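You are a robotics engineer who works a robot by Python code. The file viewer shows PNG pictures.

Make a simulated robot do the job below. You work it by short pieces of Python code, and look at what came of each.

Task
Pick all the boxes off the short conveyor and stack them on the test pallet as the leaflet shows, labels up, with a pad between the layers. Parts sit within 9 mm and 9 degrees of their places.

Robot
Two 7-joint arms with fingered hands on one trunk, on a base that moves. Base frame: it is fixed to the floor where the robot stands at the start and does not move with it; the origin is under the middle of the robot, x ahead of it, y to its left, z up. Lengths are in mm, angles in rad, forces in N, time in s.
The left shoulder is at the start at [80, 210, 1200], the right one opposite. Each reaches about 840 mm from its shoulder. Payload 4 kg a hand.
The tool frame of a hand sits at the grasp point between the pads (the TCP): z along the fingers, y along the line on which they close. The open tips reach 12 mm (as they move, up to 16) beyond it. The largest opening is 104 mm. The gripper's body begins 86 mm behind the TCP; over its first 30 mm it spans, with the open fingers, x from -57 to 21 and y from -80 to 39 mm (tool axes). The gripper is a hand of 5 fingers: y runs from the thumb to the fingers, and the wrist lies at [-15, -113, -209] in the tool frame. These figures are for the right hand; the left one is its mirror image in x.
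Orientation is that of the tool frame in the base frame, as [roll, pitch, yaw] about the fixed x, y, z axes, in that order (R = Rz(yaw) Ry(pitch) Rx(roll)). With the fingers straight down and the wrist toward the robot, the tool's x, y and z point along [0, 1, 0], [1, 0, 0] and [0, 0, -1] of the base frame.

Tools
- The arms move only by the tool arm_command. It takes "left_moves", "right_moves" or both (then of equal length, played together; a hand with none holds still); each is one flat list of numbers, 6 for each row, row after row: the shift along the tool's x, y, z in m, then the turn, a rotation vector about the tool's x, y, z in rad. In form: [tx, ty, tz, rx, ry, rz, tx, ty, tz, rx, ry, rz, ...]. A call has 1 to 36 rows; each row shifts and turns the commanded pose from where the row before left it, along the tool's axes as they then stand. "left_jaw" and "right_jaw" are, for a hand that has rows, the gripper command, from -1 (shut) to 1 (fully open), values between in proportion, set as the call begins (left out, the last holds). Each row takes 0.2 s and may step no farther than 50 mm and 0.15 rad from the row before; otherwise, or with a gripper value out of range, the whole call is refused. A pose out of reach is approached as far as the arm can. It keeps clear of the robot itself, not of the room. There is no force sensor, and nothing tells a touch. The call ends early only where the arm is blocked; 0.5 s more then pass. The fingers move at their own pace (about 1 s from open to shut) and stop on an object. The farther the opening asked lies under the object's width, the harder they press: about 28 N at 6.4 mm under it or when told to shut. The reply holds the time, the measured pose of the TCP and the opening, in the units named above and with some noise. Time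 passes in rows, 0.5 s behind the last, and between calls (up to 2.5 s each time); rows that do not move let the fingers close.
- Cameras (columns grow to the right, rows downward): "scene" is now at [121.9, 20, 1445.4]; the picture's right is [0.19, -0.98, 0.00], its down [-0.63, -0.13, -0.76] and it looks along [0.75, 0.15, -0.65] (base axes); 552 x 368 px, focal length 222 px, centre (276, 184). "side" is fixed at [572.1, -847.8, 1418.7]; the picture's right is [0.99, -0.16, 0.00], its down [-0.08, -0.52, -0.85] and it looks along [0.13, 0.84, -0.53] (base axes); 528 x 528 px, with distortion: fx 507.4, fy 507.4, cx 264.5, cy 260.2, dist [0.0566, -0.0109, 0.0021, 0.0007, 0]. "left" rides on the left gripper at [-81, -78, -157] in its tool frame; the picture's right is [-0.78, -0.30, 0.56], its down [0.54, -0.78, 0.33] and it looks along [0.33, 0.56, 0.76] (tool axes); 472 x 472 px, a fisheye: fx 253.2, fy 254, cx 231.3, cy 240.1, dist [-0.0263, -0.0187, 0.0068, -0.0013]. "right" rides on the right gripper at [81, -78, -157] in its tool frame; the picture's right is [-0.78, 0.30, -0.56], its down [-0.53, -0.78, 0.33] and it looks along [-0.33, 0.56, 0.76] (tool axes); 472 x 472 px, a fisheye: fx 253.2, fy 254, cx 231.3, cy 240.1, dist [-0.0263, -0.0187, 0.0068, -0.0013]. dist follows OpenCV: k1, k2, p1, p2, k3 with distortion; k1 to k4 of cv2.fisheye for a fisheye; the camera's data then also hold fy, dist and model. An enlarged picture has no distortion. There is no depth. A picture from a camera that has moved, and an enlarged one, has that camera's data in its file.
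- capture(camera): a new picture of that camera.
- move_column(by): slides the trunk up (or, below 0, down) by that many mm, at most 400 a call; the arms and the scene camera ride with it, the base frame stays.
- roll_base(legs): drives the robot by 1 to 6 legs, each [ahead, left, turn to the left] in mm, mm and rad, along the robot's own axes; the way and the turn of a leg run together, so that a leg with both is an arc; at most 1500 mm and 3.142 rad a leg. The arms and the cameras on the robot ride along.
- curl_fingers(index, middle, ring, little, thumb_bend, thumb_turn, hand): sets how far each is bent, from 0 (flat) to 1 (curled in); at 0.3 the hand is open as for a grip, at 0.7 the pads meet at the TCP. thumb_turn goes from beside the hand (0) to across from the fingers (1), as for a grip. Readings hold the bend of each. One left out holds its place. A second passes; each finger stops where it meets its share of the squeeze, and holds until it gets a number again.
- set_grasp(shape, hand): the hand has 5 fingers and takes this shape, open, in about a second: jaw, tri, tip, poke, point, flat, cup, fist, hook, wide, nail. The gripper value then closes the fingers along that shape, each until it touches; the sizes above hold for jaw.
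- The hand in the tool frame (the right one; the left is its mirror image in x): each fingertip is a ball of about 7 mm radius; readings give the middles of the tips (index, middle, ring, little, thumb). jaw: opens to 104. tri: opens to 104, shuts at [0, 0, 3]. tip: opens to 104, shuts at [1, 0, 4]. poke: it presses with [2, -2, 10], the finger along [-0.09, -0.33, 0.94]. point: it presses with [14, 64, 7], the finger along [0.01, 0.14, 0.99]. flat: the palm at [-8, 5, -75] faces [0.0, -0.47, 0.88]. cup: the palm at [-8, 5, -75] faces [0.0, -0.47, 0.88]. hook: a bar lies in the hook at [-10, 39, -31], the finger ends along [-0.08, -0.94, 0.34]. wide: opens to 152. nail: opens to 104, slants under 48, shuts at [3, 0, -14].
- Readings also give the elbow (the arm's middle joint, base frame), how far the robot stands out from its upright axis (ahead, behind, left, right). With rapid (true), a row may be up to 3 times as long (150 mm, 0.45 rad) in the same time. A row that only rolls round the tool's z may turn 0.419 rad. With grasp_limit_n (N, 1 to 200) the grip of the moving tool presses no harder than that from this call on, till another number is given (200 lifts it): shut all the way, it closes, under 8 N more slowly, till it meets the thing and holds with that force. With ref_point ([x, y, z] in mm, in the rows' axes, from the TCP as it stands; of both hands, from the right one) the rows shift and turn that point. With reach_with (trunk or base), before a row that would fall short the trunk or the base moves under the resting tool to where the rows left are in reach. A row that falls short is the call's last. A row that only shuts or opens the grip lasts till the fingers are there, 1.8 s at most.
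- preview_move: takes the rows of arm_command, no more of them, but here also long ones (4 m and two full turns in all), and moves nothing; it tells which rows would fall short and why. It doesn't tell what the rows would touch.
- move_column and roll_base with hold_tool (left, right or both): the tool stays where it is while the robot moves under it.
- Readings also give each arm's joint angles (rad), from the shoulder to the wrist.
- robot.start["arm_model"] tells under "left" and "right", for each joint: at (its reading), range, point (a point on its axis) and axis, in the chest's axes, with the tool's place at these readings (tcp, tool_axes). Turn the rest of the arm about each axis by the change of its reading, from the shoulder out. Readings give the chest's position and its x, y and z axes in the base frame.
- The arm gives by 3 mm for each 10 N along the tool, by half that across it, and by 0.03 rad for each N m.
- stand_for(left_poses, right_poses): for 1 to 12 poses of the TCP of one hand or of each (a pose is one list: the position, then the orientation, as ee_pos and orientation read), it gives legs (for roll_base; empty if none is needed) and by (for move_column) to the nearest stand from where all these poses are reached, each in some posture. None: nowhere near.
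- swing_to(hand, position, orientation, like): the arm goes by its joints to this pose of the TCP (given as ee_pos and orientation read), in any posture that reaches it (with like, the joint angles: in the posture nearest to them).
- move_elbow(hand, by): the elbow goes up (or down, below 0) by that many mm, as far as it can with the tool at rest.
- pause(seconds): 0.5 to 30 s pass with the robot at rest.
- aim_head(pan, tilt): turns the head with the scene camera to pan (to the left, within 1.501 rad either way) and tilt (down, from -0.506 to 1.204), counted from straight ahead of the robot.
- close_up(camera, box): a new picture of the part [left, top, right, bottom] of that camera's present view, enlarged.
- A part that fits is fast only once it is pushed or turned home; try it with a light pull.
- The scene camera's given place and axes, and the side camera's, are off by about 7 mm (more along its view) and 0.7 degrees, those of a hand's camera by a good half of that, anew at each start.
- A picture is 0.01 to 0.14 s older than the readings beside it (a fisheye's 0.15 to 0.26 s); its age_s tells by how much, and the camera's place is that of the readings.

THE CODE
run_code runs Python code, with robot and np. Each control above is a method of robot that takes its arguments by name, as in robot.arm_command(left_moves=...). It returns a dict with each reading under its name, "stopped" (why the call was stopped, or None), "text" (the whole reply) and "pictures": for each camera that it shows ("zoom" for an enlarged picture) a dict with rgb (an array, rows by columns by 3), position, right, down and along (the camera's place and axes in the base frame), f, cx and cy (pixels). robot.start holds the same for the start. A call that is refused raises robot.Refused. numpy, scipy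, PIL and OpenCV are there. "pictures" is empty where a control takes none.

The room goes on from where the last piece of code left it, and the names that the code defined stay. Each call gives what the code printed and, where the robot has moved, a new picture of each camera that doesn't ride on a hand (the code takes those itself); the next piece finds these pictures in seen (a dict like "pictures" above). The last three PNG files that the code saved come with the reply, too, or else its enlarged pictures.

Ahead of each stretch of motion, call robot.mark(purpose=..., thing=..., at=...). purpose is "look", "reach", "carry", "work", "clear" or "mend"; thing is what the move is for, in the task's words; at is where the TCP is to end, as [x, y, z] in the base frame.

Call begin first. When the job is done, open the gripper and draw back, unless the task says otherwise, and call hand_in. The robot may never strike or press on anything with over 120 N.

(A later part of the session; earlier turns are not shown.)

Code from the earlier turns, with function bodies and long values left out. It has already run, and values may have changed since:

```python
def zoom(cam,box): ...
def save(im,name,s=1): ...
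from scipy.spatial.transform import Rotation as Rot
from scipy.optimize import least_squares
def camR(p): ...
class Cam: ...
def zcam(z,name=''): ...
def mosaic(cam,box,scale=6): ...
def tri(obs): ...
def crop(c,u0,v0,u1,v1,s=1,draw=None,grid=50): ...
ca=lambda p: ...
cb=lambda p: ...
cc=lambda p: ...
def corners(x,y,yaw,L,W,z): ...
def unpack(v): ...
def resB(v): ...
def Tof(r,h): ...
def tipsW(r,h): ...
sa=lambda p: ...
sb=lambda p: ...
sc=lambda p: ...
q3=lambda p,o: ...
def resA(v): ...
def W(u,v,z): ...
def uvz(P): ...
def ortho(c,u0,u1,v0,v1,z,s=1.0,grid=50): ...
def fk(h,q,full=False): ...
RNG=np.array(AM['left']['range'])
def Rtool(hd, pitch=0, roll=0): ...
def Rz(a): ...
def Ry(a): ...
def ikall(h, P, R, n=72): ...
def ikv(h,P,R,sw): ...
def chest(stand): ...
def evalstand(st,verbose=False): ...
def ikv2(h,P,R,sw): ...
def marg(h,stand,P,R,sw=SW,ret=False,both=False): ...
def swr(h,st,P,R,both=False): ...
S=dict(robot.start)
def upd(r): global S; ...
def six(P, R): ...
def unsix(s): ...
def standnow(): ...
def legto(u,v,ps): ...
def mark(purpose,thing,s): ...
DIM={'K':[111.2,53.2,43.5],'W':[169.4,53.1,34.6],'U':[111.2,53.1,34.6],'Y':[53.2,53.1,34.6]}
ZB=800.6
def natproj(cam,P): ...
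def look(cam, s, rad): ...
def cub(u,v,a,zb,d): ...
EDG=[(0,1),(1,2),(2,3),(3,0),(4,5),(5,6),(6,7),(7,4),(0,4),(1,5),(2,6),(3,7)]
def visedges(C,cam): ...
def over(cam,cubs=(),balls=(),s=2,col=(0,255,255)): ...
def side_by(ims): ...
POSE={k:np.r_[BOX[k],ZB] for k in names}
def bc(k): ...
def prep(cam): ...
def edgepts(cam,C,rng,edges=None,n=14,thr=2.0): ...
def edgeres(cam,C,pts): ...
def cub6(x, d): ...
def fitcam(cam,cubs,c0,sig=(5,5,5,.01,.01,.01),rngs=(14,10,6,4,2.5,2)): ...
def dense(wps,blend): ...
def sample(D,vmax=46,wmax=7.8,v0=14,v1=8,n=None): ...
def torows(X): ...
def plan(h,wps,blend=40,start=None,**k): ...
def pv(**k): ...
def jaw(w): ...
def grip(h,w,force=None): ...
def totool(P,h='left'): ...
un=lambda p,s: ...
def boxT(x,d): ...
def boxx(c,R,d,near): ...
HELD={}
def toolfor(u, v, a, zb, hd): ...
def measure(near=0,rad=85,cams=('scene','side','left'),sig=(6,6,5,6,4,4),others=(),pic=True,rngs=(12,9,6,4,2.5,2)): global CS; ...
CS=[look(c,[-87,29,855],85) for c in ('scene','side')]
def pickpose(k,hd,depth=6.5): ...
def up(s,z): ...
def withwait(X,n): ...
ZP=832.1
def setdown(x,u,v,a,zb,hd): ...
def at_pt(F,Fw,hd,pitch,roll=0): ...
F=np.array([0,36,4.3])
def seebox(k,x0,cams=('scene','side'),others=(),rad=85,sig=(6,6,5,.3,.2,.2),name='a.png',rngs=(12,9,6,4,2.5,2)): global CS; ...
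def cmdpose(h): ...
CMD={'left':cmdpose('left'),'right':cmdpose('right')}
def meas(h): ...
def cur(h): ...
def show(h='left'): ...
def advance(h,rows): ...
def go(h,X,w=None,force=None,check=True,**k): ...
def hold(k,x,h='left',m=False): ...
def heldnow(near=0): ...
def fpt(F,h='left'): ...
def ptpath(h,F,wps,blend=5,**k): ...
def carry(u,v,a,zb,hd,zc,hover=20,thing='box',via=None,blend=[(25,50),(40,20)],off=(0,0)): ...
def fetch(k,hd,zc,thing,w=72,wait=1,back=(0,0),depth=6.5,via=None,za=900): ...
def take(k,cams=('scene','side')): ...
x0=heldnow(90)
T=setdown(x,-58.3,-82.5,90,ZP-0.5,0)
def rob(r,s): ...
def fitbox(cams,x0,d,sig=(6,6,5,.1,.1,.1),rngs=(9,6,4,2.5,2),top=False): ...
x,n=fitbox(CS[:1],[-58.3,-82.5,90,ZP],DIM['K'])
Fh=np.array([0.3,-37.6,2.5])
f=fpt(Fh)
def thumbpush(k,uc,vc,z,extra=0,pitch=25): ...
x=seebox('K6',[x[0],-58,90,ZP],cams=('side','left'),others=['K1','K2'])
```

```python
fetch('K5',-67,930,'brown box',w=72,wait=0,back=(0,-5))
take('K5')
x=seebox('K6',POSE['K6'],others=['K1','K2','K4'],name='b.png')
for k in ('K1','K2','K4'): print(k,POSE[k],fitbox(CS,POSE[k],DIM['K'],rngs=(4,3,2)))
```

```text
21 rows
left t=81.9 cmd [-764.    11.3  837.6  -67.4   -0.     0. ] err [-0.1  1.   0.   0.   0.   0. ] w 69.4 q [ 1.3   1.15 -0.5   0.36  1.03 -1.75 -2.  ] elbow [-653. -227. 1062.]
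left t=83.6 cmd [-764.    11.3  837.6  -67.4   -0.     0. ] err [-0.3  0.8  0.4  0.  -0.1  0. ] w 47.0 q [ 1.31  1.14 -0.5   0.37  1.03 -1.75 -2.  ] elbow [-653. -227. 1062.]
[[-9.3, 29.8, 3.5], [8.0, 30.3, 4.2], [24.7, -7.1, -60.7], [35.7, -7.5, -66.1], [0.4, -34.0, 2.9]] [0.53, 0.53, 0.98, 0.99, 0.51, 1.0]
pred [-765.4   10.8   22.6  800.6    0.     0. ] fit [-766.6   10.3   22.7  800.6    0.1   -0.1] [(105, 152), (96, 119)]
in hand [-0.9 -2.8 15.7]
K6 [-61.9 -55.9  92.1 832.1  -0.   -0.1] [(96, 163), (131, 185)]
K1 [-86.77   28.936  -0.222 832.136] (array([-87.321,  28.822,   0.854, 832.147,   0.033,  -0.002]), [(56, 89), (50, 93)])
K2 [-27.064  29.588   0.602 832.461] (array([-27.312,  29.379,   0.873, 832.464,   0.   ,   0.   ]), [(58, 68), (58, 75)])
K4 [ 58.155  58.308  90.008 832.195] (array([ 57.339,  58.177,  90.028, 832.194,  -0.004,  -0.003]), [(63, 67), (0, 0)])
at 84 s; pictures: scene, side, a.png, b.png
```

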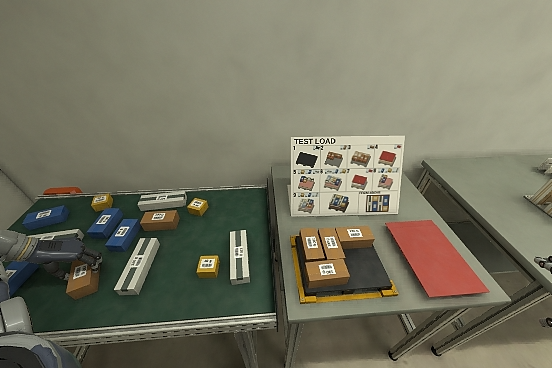

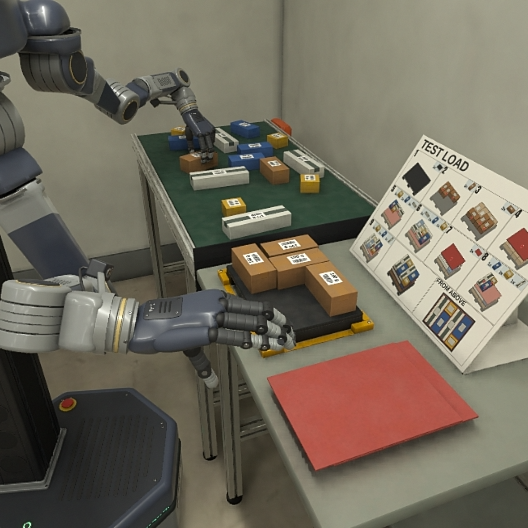

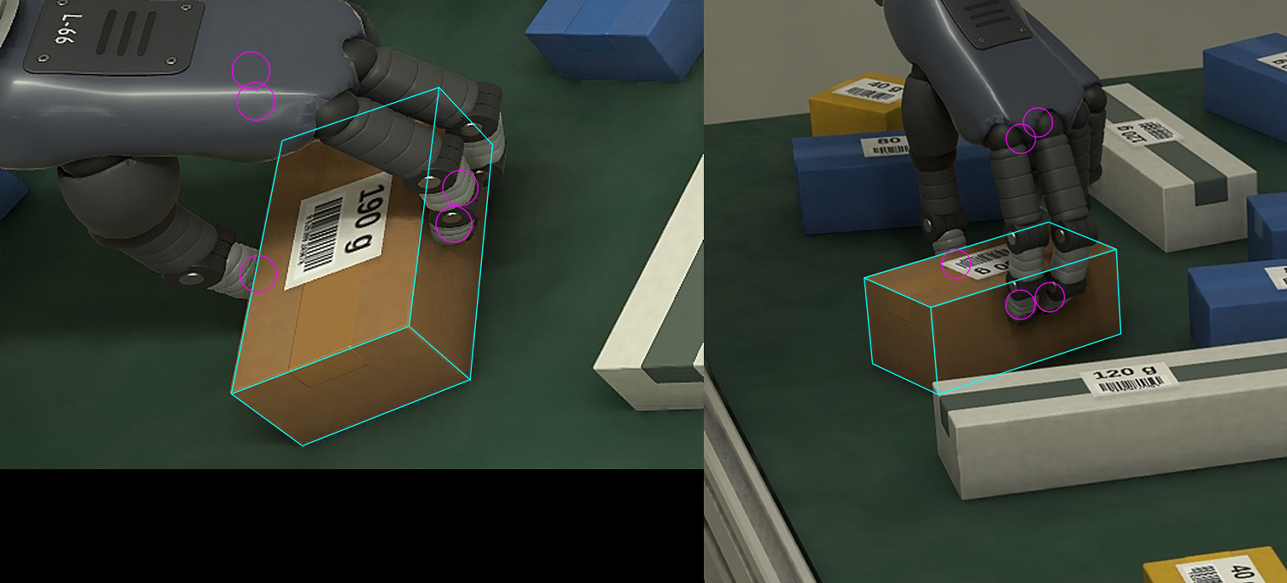

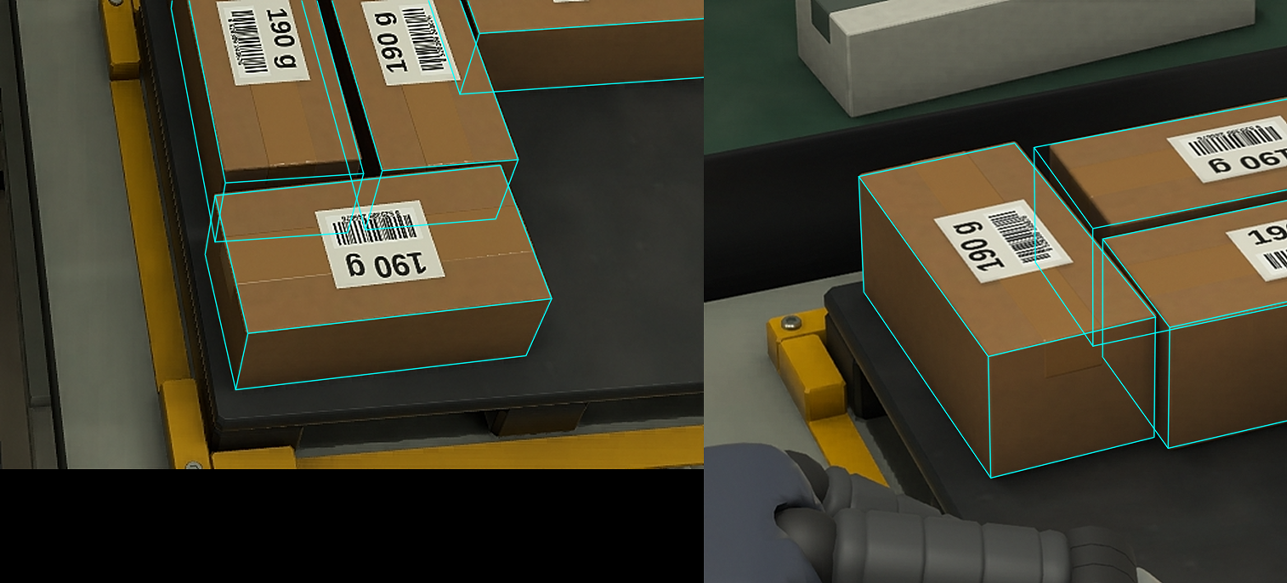

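```python
x=seebox('K1',[-87,33,0,ZP],others=['K2','K6'],name='a.png')
x=seebox('K2',POSE['K2'],others=['K1','K6','K4'],name='b.png',rngs=(5,3,2))
save(ortho(look('scene',[0,0,860],150),-140,140,-110,110,ZP+43.5,4,grid=29),'c.png')
```

```text
K1 [-87.4  34.4   0.7 832.2   0.2  -0.1] [(79, 122), (96, 168)]
K2 [-26.9  29.6   0.5 832.3   0.1  -0.1] [(55, 103), (91, 160)]
at 84 s; pictures: a.png, b.png, c.png
```

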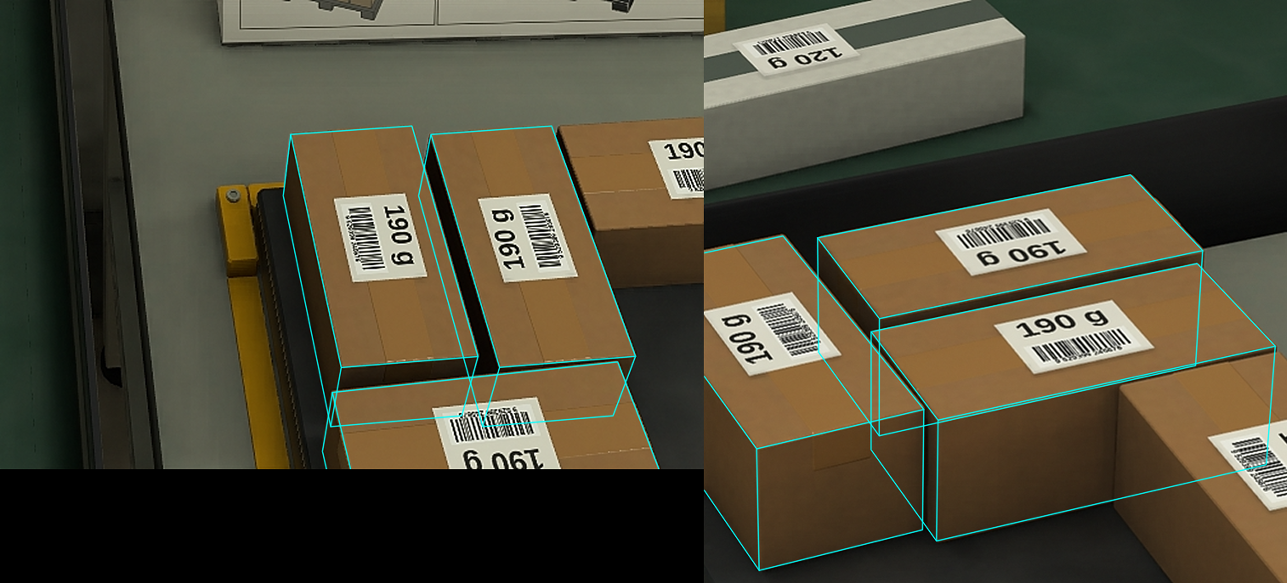

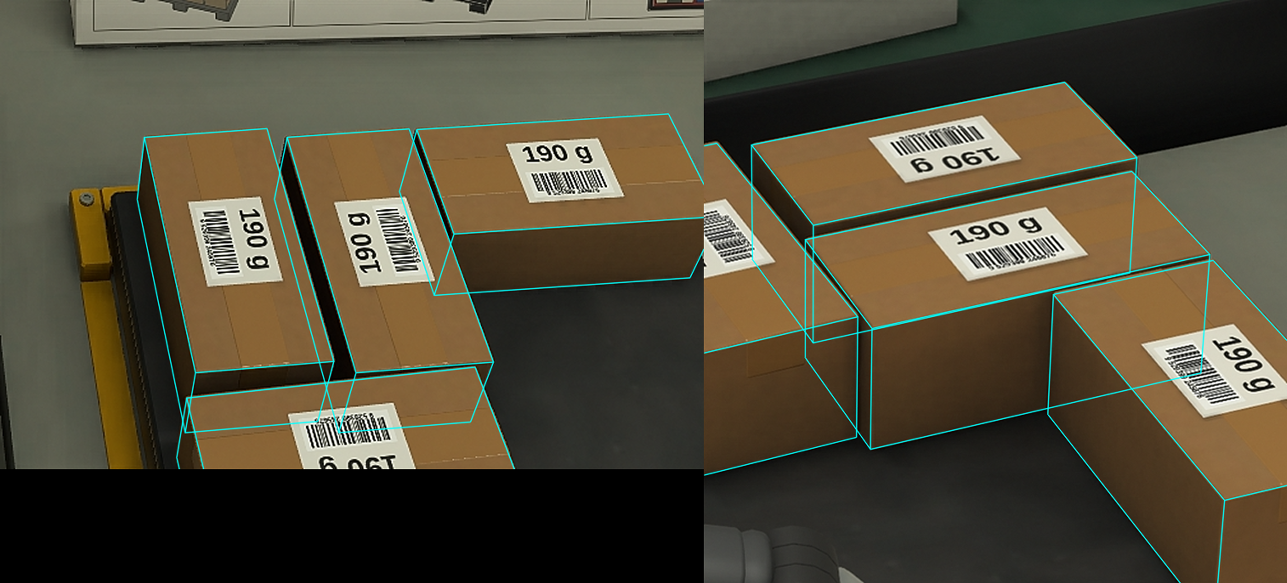

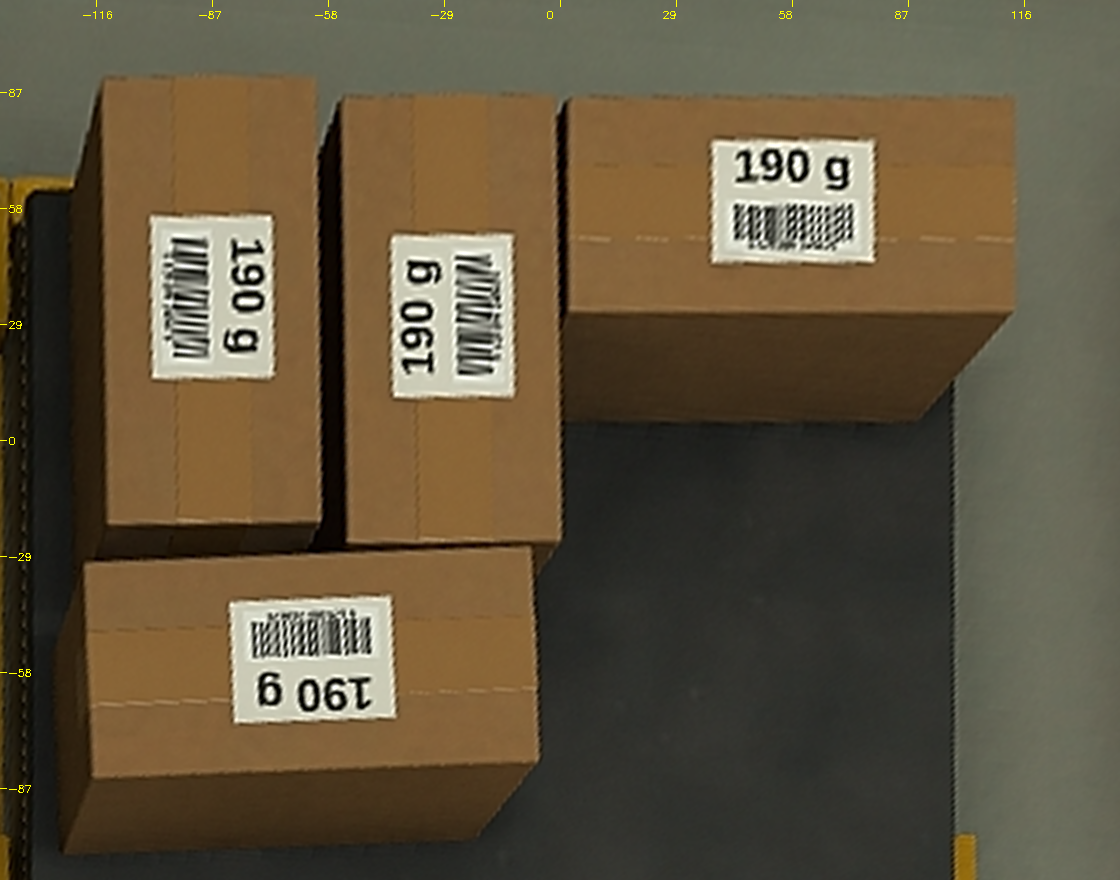

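```python
M=standnow(); print(M)
for hd in (-180,-150):
  for s in ([-29,-75,908,hd,0,0],[-29,-75,975,hd,0,0],[-29,-58,920,hd,-22,0],[29,-17,908,hd,0,0],[29,0,920,hd,-22,0]):
    print(s,swr('left',M,*unsix(s)),marg('left',M,*unsix(s),ret=True)[1].round(2))
def measure(near=0,rad=85,cams=('scene','side'),sig=(6,6,5,1.0,2,2),others=(),pic=True,rngs=(12,9,6,4,2.5,2),dz=0):
    global CS
    x0=heldnow(near); x0[3]+=dz; d=DIM[HELD['k'][0]]; ctr=[x0[0],x0[1],x0[3]+d[2]/2]
    CS=[look(c,ctr,rad*(0.85 if c in('left','right') else 1)) for c in cams]
    x,n=fitbox(CS,x0,d,sig=sig,rngs=rngs); print('pred',x0.round(1),'fit',x.round(1),n)
    if pic:
        T=tipsW(S,HELD['h']); save(side_by([over(c,[cub6(x,d)]+[bc(k) for k in others],T,1.3 if c.name!='scene' else 1.5) for c in CS]),'a.png',0.85)
    return x
carry(50.5,-29,0,ZP,-90,940,thing='brown box',hover=22,off=(2,-6))
x=measure(near=0,others=['K2','K4','K6'],dz=-1.2)
```

```text
[-241.435 -488.199  -16.341 1200.7  ]
[-29, -75, 908, -180, 0, 0] .........++++####+. [ -0.28   1.52  -1.99   0.51   2.46  -1.68  -2.14 371.41 142.61  -5.86   1.96]
[-29, -75, 975, -180, 0, 0] ...........+++++++. [ -0.25   1.65  -1.96   0.57   2.5   -1.75  -2.06 371.64 151.45  31.25   1.96]
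[-29, -58, 920, -180, -22, 0] ........+++#######+ [ -0.17   1.61  -1.84   0.92   2.02  -1.44  -1.84 376.54 176.54  16.78   1.83]
Traceback (most recent call last):
  File "code38", line 4, in <module>
    print(s,swr('left',M,*unsix(s)),marg('left',M,*unsix(s),ret=True)[1].round(2))
                                    ^^^^^^^^^^^^^^^^^^^^^^^^^^^^^^^^^^^^^^^^^^
AttributeError: 'NoneType' object has no attribute 'round'
at 84 s; pictures: none, as the robot has not moved
```

```python
def measure(near=0,rad=85,cams=('scene','side'),sig=(6,6,5,1.0,2,2),others=(),pic=True,rngs=(12,9,6,4,2.5,2),dz=0):
    global CS
    x0=heldnow(near); x0[3]+=dz; d=DIM[HELD['k'][0]]; ctr=[x0[0],x0[1],x0[3]+d[2]/2]
    CS=[look(c,ctr,rad*(0.85 if c in('left','right') else 1)) for c in cams]
    x,n=fitbox(CS,x0,d,sig=sig,rngs=rngs); print('pred',x0.round(1),'fit',x.round(1),n)
    if pic:
        T=tipsW(S,HELD['h']); save(side_by([over(c,[cub6(x,d)]+[bc(k) for k in others],T,1.3 if c.name!='scene' else 1.5) for c in CS]),'a.png',0.85)
    return x
carry(50.5,-29,0,ZP,-90,940,thing='brown box',hover=22,off=(2,-6))
x=measure(near=0,others=['K2','K4','K6'],dz=-1.2)
```

```text
24 rows
left t=89.5 cmd [ 55.3 -34.1 891.5 -90.   -0.1   0. ] err [ 0.5  1.2 -0.5  0.3  0.  -0.2] w 46.6 q [-0.09  1.08 -1.05  1.03  1.11 -1.1  -0.39] elbow [-344. -107. 1047.]
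pred [ 52.5 -35.    0.  852.9   0.   -0. ] fit [ 53.1 -33.8   0.1 852.5   0.3   0.1] [(104, 148), (112, 169)]
at 90 s; pictures: scene, side, a.png
```

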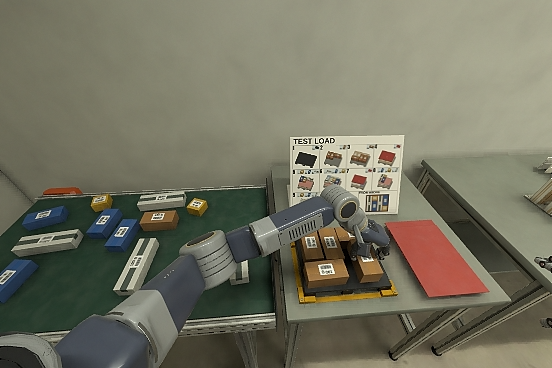

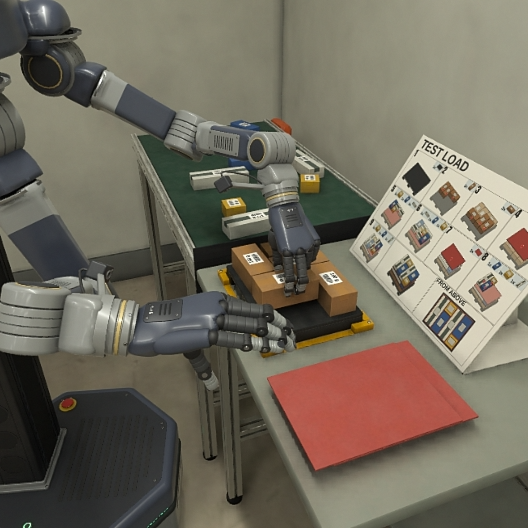

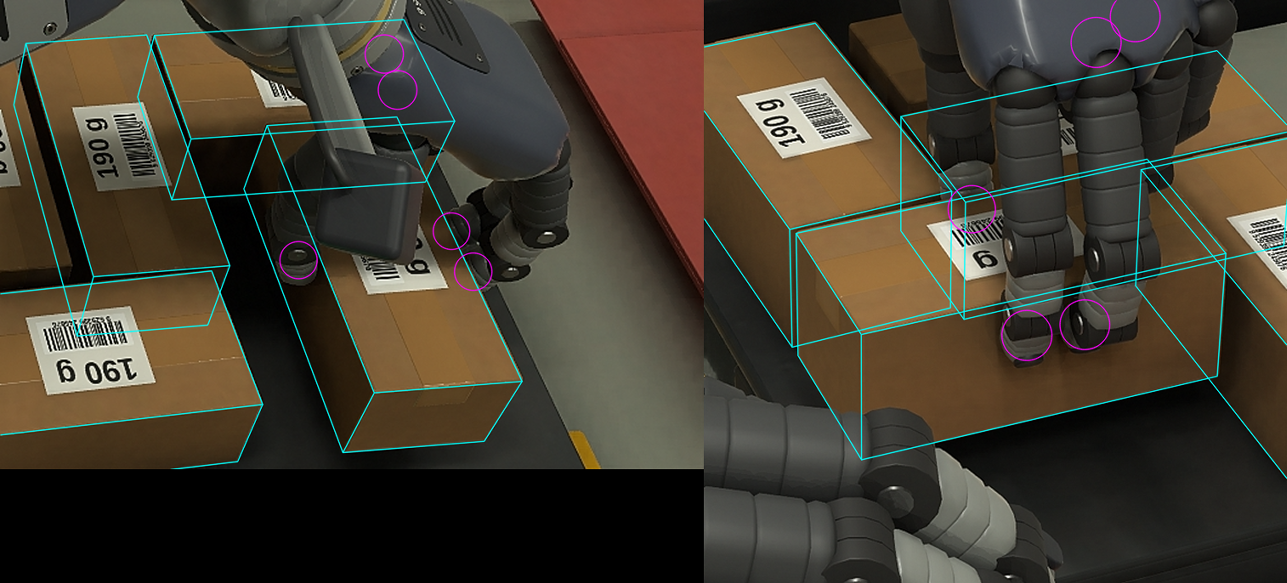

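```python
def fingerpush(k,u,v,hd,zb,thing,pitch=-22,dz=-1,w=59,half=26.6):
    d=np.array([-np.sin(np.radians(hd)),np.cos(np.radians(hd))]); n=np.array([-d[1],d[0]]); f=fpt(F)
    e=np.array([u,v])+d*(half+5.8); s0=e+d*((f[:2]-e)@d)
    X=ptpath('left',F,[[*s0,f[2]+dz,hd+0.3,pitch],[*e,f[2]+dz,hd+0.3,pitch]],blend=6,vmax=9,wmax=6,v0=5,v1=2)
    mark('work',thing,X[-1]); go('left',withwait(X,2),w=w)
x[4:]*=.5
T=setdown(x,50.5,-29.3,0,ZP,-90)
fingerpush('K5',29.3,-29.3,-90,ZP,'brown box')
x=seebox('K5',[29.3,-29.3,0,ZP],others=['K2','K4','K6'])
```

```text
left t=90.6 cmd [ 52.7 -29.6 870.8 -90.1  -0.    0.1] err [-0.2  1.   0.   0.4 -0.1 -0.2] w 45.4 q [-0.09  1.05 -1.05  1.    1.11 -1.06 -0.43] elbow [-346. -111. 1043.]
left t=94.1 cmd [ 29.9 -29.5 882.9 -89.7 -22.   -0. ] err [ 0.7 -0.9 -0.5 -0.1 -0.3 -0.1] w 59.5 q [-0.29  1.26 -1.12  0.72  1.12 -1.37 -0.37] elbow [-282. -111. 1098.]
K5 [ 29.9 -29.7  -3.2 832.1   0.   -0. ] [(96, 128), (100, 170)]
at 94 s; pictures: scene, side, a.png
```

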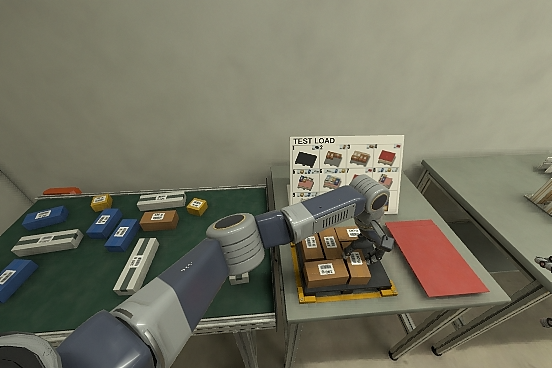

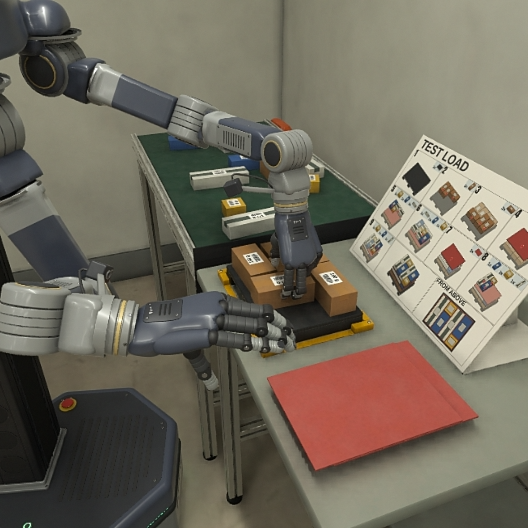

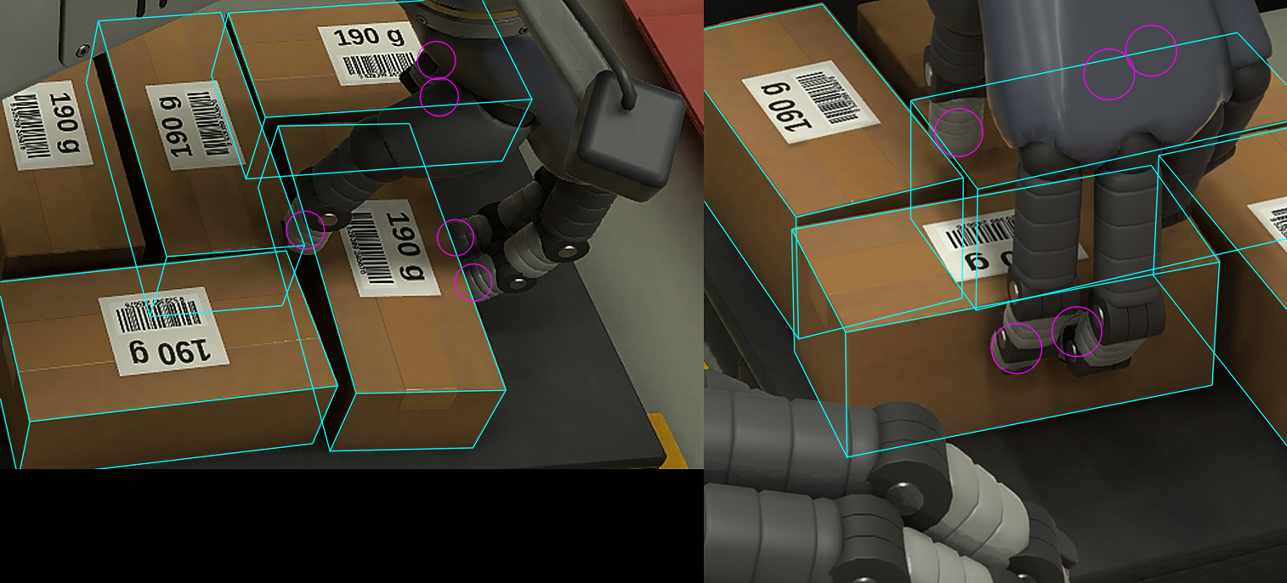

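```python
fetch('K3',0,935,'brown box',w=70,wait=0,back=(4,0))
take('K3')
carry(108,-29,0,ZP,-90,940,thing='brown box',hover=22,off=(2,-6))
x=measure(near=0,others=['K5','K4'],dz=-1.2)
```

```text
20 rows
left t=99.2 cmd [-608.2  209.1  837.6    0.3   -0.    -0. ] err [ 0.7 -0.9 -2.4  0.2  0.1  0.2] w 71.0 q [ 1.1   0.94 -0.92  0.96  0.76 -0.99 -0.12] elbow [-603. -205. 1013.]
left t=100.9 cmd [-608.2  209.1  837.6    0.3   -0.    -0. ] err [ 0.4 -1.1 -2.6  0.2 -0.   0.2] w 47.6 q [ 1.1   0.94 -0.92  0.96  0.76 -0.99 -0.12] elbow [-603. -205. 1013.]
[[-9.3, 30.0, 3.9], [8.8, 30.1, 4.2], [25.2, -7.2, -60.1], [35.7, -7.8, -66.4], [-0.1, -33.1, 3.2]] [0.52, 0.52, 0.98, 0.99, 0.53, 1.0]
pred [-608.2  207.6   90.3  800.6    0.     0. ] fit [-608.5  207.3   90.6  800.6   -0.1   -0.2] [(95, 121), (91, 114)]
in hand [ 0.7 -0.7 12.7]
23 rows
left t=106.6 cmd [110.7 -35.7 888.5 -90.1  -0.    0.2] err [ 0.6 -0.6 -0.3 -0.   0.   0.2] w 46.9 q [-0.29  1.17 -1.03  0.75  1.17 -1.01 -0.45] elbow [-290. -116. 1073.]
pred [110.  -35.    0.  852.9   0.   -0. ] fit [111.  -36.2  -0.  851.6   0.9   0.2] [(106, 153), (94, 161)]
at 107 s; pictures: scene, side, a.png
```

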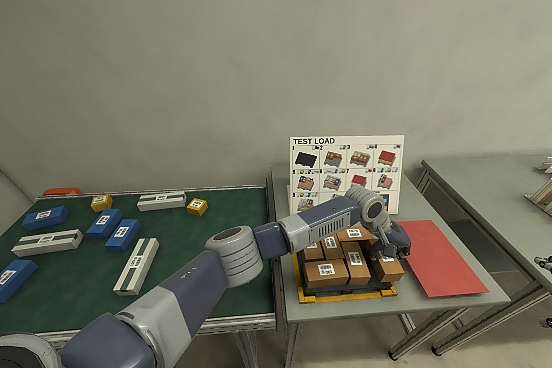

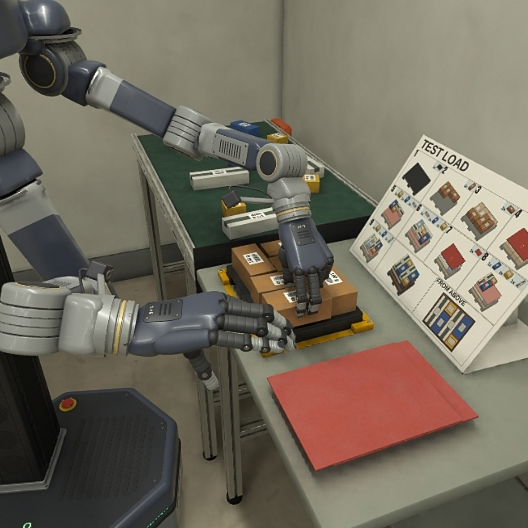

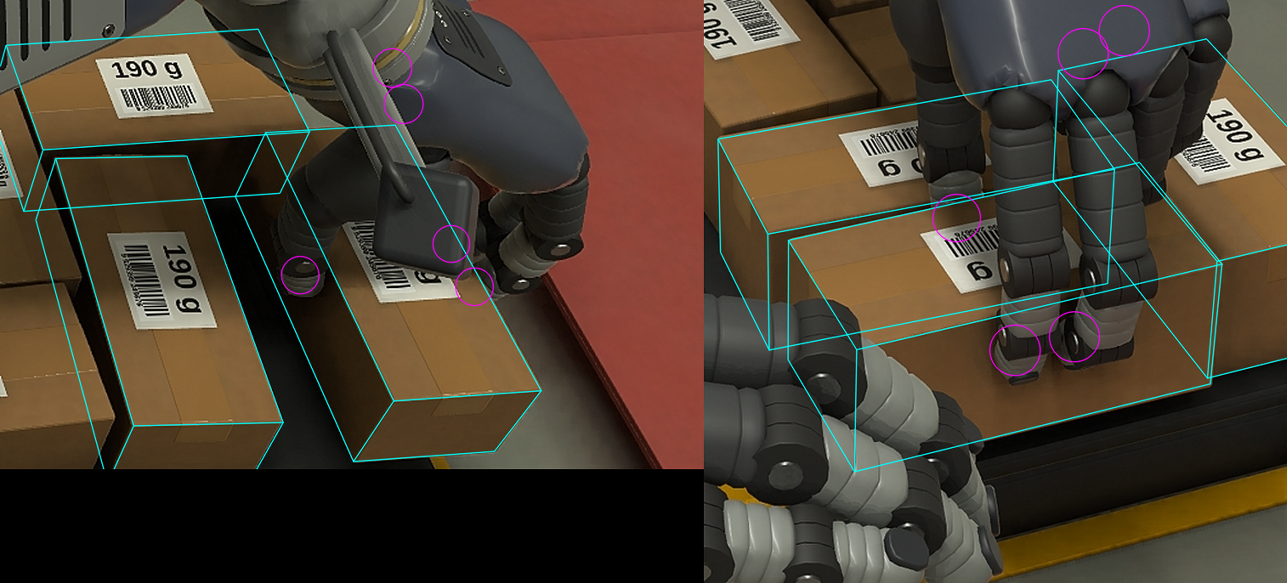

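```python
def fingerpush(k,u,v,hd,zb,thing,pitch=-22,dz=-1,w=59,half=26.6,dh=2.3):
    d=np.array([-np.sin(np.radians(hd)),np.cos(np.radians(hd))]); f=fpt(F)
    e=np.array([u,v])+d*(half+5.8); s0=e+d*((f[:2]-e)@d)
    X=ptpath('left',F,[[*s0,f[2]+dz,hd+dh,pitch],[*e,f[2]+dz,hd+dh,pitch]],blend=6,vmax=9,wmax=6,v0=5,v1=2)
    mark('work',thing,X[-1]); go('left',withwait(X,2),w=w)
x[4:]*=.5
T=setdown(x,108.5,-29.3,0,ZP,-90)
fingerpush('K3',87.3,-29.3,-90,ZP,'brown box',dz=0)
x=seebox('K3',[87.3,-29.3,0,ZP],others=['K5','K4'])
```

```text
left t=107.9 cmd [108.  -28.8 868.7 -90.    0.4   0.3] err [-0.4 -1.1 -0.3 -0.1 -0.5  0.1] w 46.9 q [-0.28  1.16 -1.05  0.72  1.2  -0.98 -0.49] elbow [-290. -117. 1068.]
left t=111.2 cmd [ 88.  -30.6 882.1 -87.7 -22.   -0. ] err [-0.8 -2.1 -0.4 -0.   1.1  0.2] w 59.1 q [-0.53  1.36 -1.08  0.32  1.16 -1.26 -0.46] elbow [-223. -142. 1126.]
K3 [ 87.  -28.7   0.  832.    0.   -0.1] [(101, 132), (85, 148)]
at 111 s; pictures: scene, side, a.png
```

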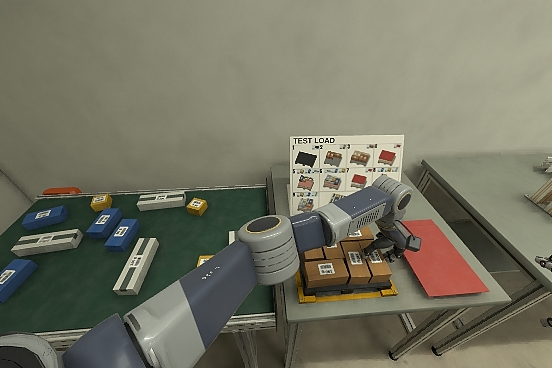

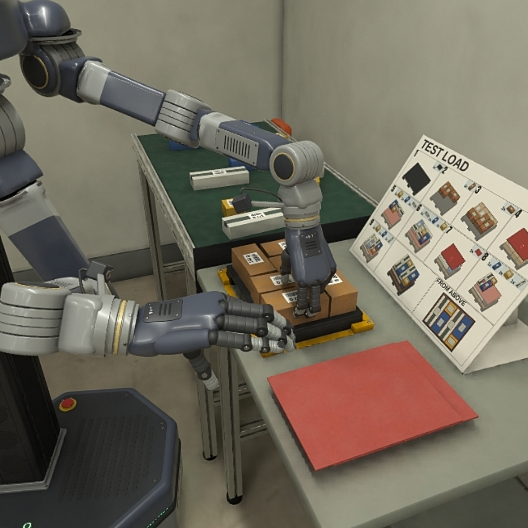

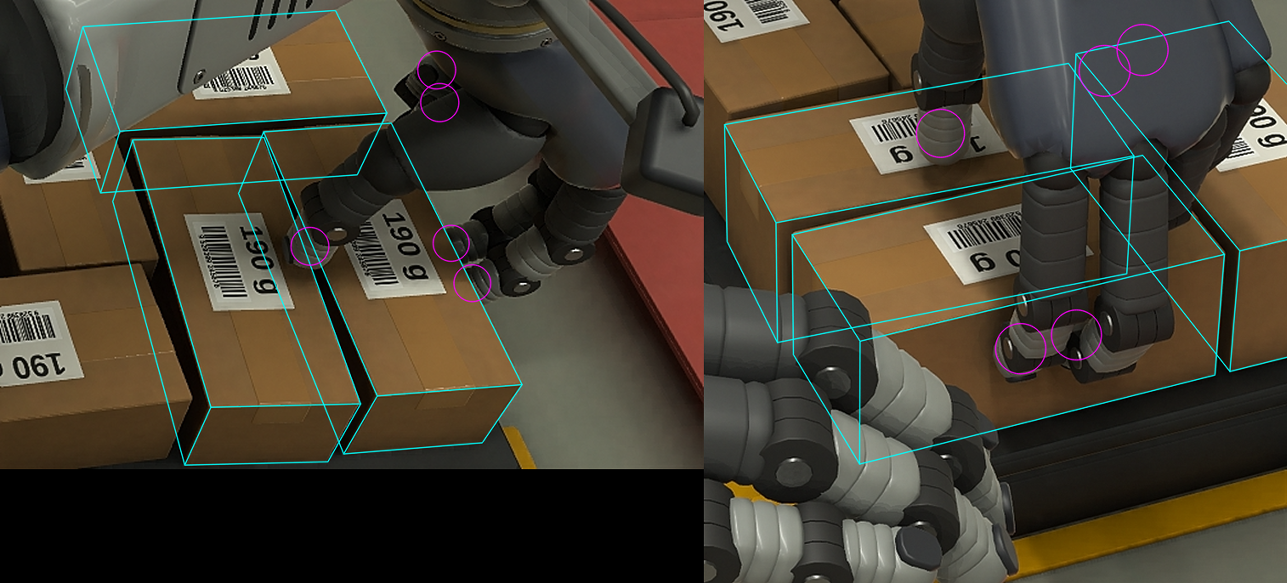

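```python
def Rup(hd,ph=0,roll=0):
    return Rtool(hd,90-ph)@Rz(np.pi+np.radians(roll))
M=standnow()
def table(h,M,P,R):
    c,Rc=chest(M); sw=np.radians(np.arange(-60,141,10)); o=ikv2(h,Rc.T@(P-c),Rc.T@R,sw)
    if o is None: return 'out'
    m=np.minimum(o[:,:7]-RNG[:,0],RNG[:,1]-o[:,:7]).min(1); ey=o[:,8]*(1 if h=='left' else -1); m=np.where((ey<150)&(o[:,7]<200),-1,m)
    s=''.join('#' if x>.25 else '+' if x>.05 else '.' for x in m); n=len(sw)
    return s[:n]+' | '+s[n:]+'  A:%s B:%s'%(o[10,4:7].round(1),o[n+10,4:7].round(1))
for h0 in (0,-20,-35):
    du=105*np.tan(np.radians(h0)); print('h0',h0,'  -60   0   40  80  120')
    for s in ([301+du,-160,815,h0,38],[301+du,-120,820,h0,38],[301+du,-120,850,h0,0],[260+du/2,-110,930,h0+45,0],[124,du,900,h0+90,0],[124,du,878,h0+90,0],[105,du,878,h0+90,0]):
        print('%38s'%np.round(s).astype(int).tolist(),table('right',M,W(*s[:3]),Rup(*s[3:])))
s=cur('left'); A1=look('scene',s,60); B1=look('side',s,60); C1=look('left',s+[30,0,0,0,0,0],50)
save(side_by([over(A1,[],[],1.6),over(B1,[],[],1.5)]),'a.png'); save(over(C1,[],[],1.5),'b.png')
```

```text
h0 0   -60   0   40  80  120
               [301, -160, 815, 0, 38] ####++#####++++.....+ | #++....++##########++  A:[ 0.8 -1.5  2.7] B:[-2.4  1.5 -0.5]
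               [301, -120, 820, 0, 38] ###########+++......+ | ##+....++##########++  A:[ 0.8 -1.5  2.7] B:[-2.4  1.5 -0.4]
                [301, -120, 850, 0, 0] ########++...++++.++. | ..++####++...++++#++.  A:[ 1.2 -0.9  2.2] B:[-1.9  0.9 -0.9]
               [260, -110, 930, 45, 0] .......++########+... | .......++##########++  A:[ 1.6 -1.6  1.7] B:[-1.6  1.6 -1.5]
                  [124, 0, 900, 90, 0] out
                  [124, 0, 878, 90, 0] out
                  [105, 0, 878, 90, 0] out
h0 -20   -60   0   40  80  120
             [263, -160, 815, -20, 38] ###.###+....++#####++ | ##+.....++#########++  A:[ 0.6 -1.5 -3.1] B:[-2.5  1.5  0.1]
             [263, -120, 820, -20, 38] ######++...++######++ | ##+.....++#########++  A:[ 0.6 -1.5 -3. ] B:[-2.5  1.5  0.1]
              [263, -120, 850, -20, 0] #....#.......+++#++.. | .....+...........++..  A:[ 0.5 -0.7  3.1] B:[-2.6  0.7 -0. ]
               [241, -110, 930, 25, 0] ....+++####+++++#+..+ | ....+++####+++++###++  A:[ 1.5 -1.3  2.1] B:[-1.7  1.3 -1.1]
                [124, -38, 900, 70, 0] .......++########+... | .......++##########++  A:[ 1.6 -1.7  1.5] B:[-1.6  1.7 -1.6]
                [124, -38, 878, 70, 0] ......+++########+... | ......+++##########++  A:[ 1.6 -1.6  1.5] B:[-1.6  1.6 -1.7]
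                [105, -38, 878, 70, 0] ......+++########+... | ......+++##########++  A:[ 1.6 -1.6  1.5] B:[-1.6  1.6 -1.6]
h0 -35   -60   0   40  80  120
             [227, -160, 815, -35, 38] ##......++#########+. | ##.......++########+.  A:[ 0.5 -1.6 -2.6] B:[-2.7  1.6  0.5]
             [227, -120, 820, -35, 38] ###.+...+##########++ | ##+......++########++  A:[ 0.5 -1.6 -2.6] B:[-2.6  1.6  0.6]
              [227, -120, 850, -35, 0] ...........++###+++.. | .....................  A:[-0.2 -0.9 -2.3] B:[2.9 0.9 0.9]
               [223, -110, 930, 10, 0] ++++####+++..++++#.++ | ..++####+++..++++##++  A:[ 1.2 -1.1  2.4] B:[-1.9  1.1 -0.7]
                [124, -74, 900, 55, 0] ......++#########+... | ......++###########++  A:[ 1.5 -1.5  1.8] B:[-1.6  1.5 -1.4]
                [124, -74, 878, 55, 0] .....+++#########+... | .....+++###########+.  A:[ 1.5 -1.5  1.7] B:[-1.6  1.5 -1.4]
                [105, -74, 878, 55, 0] .....+++#########+... | .....+++###########+.  A:[ 1.5 -1.4  1.8] B:[-1.6  1.4 -1.4]
at 111 s; pictures: a.png, b.png
```

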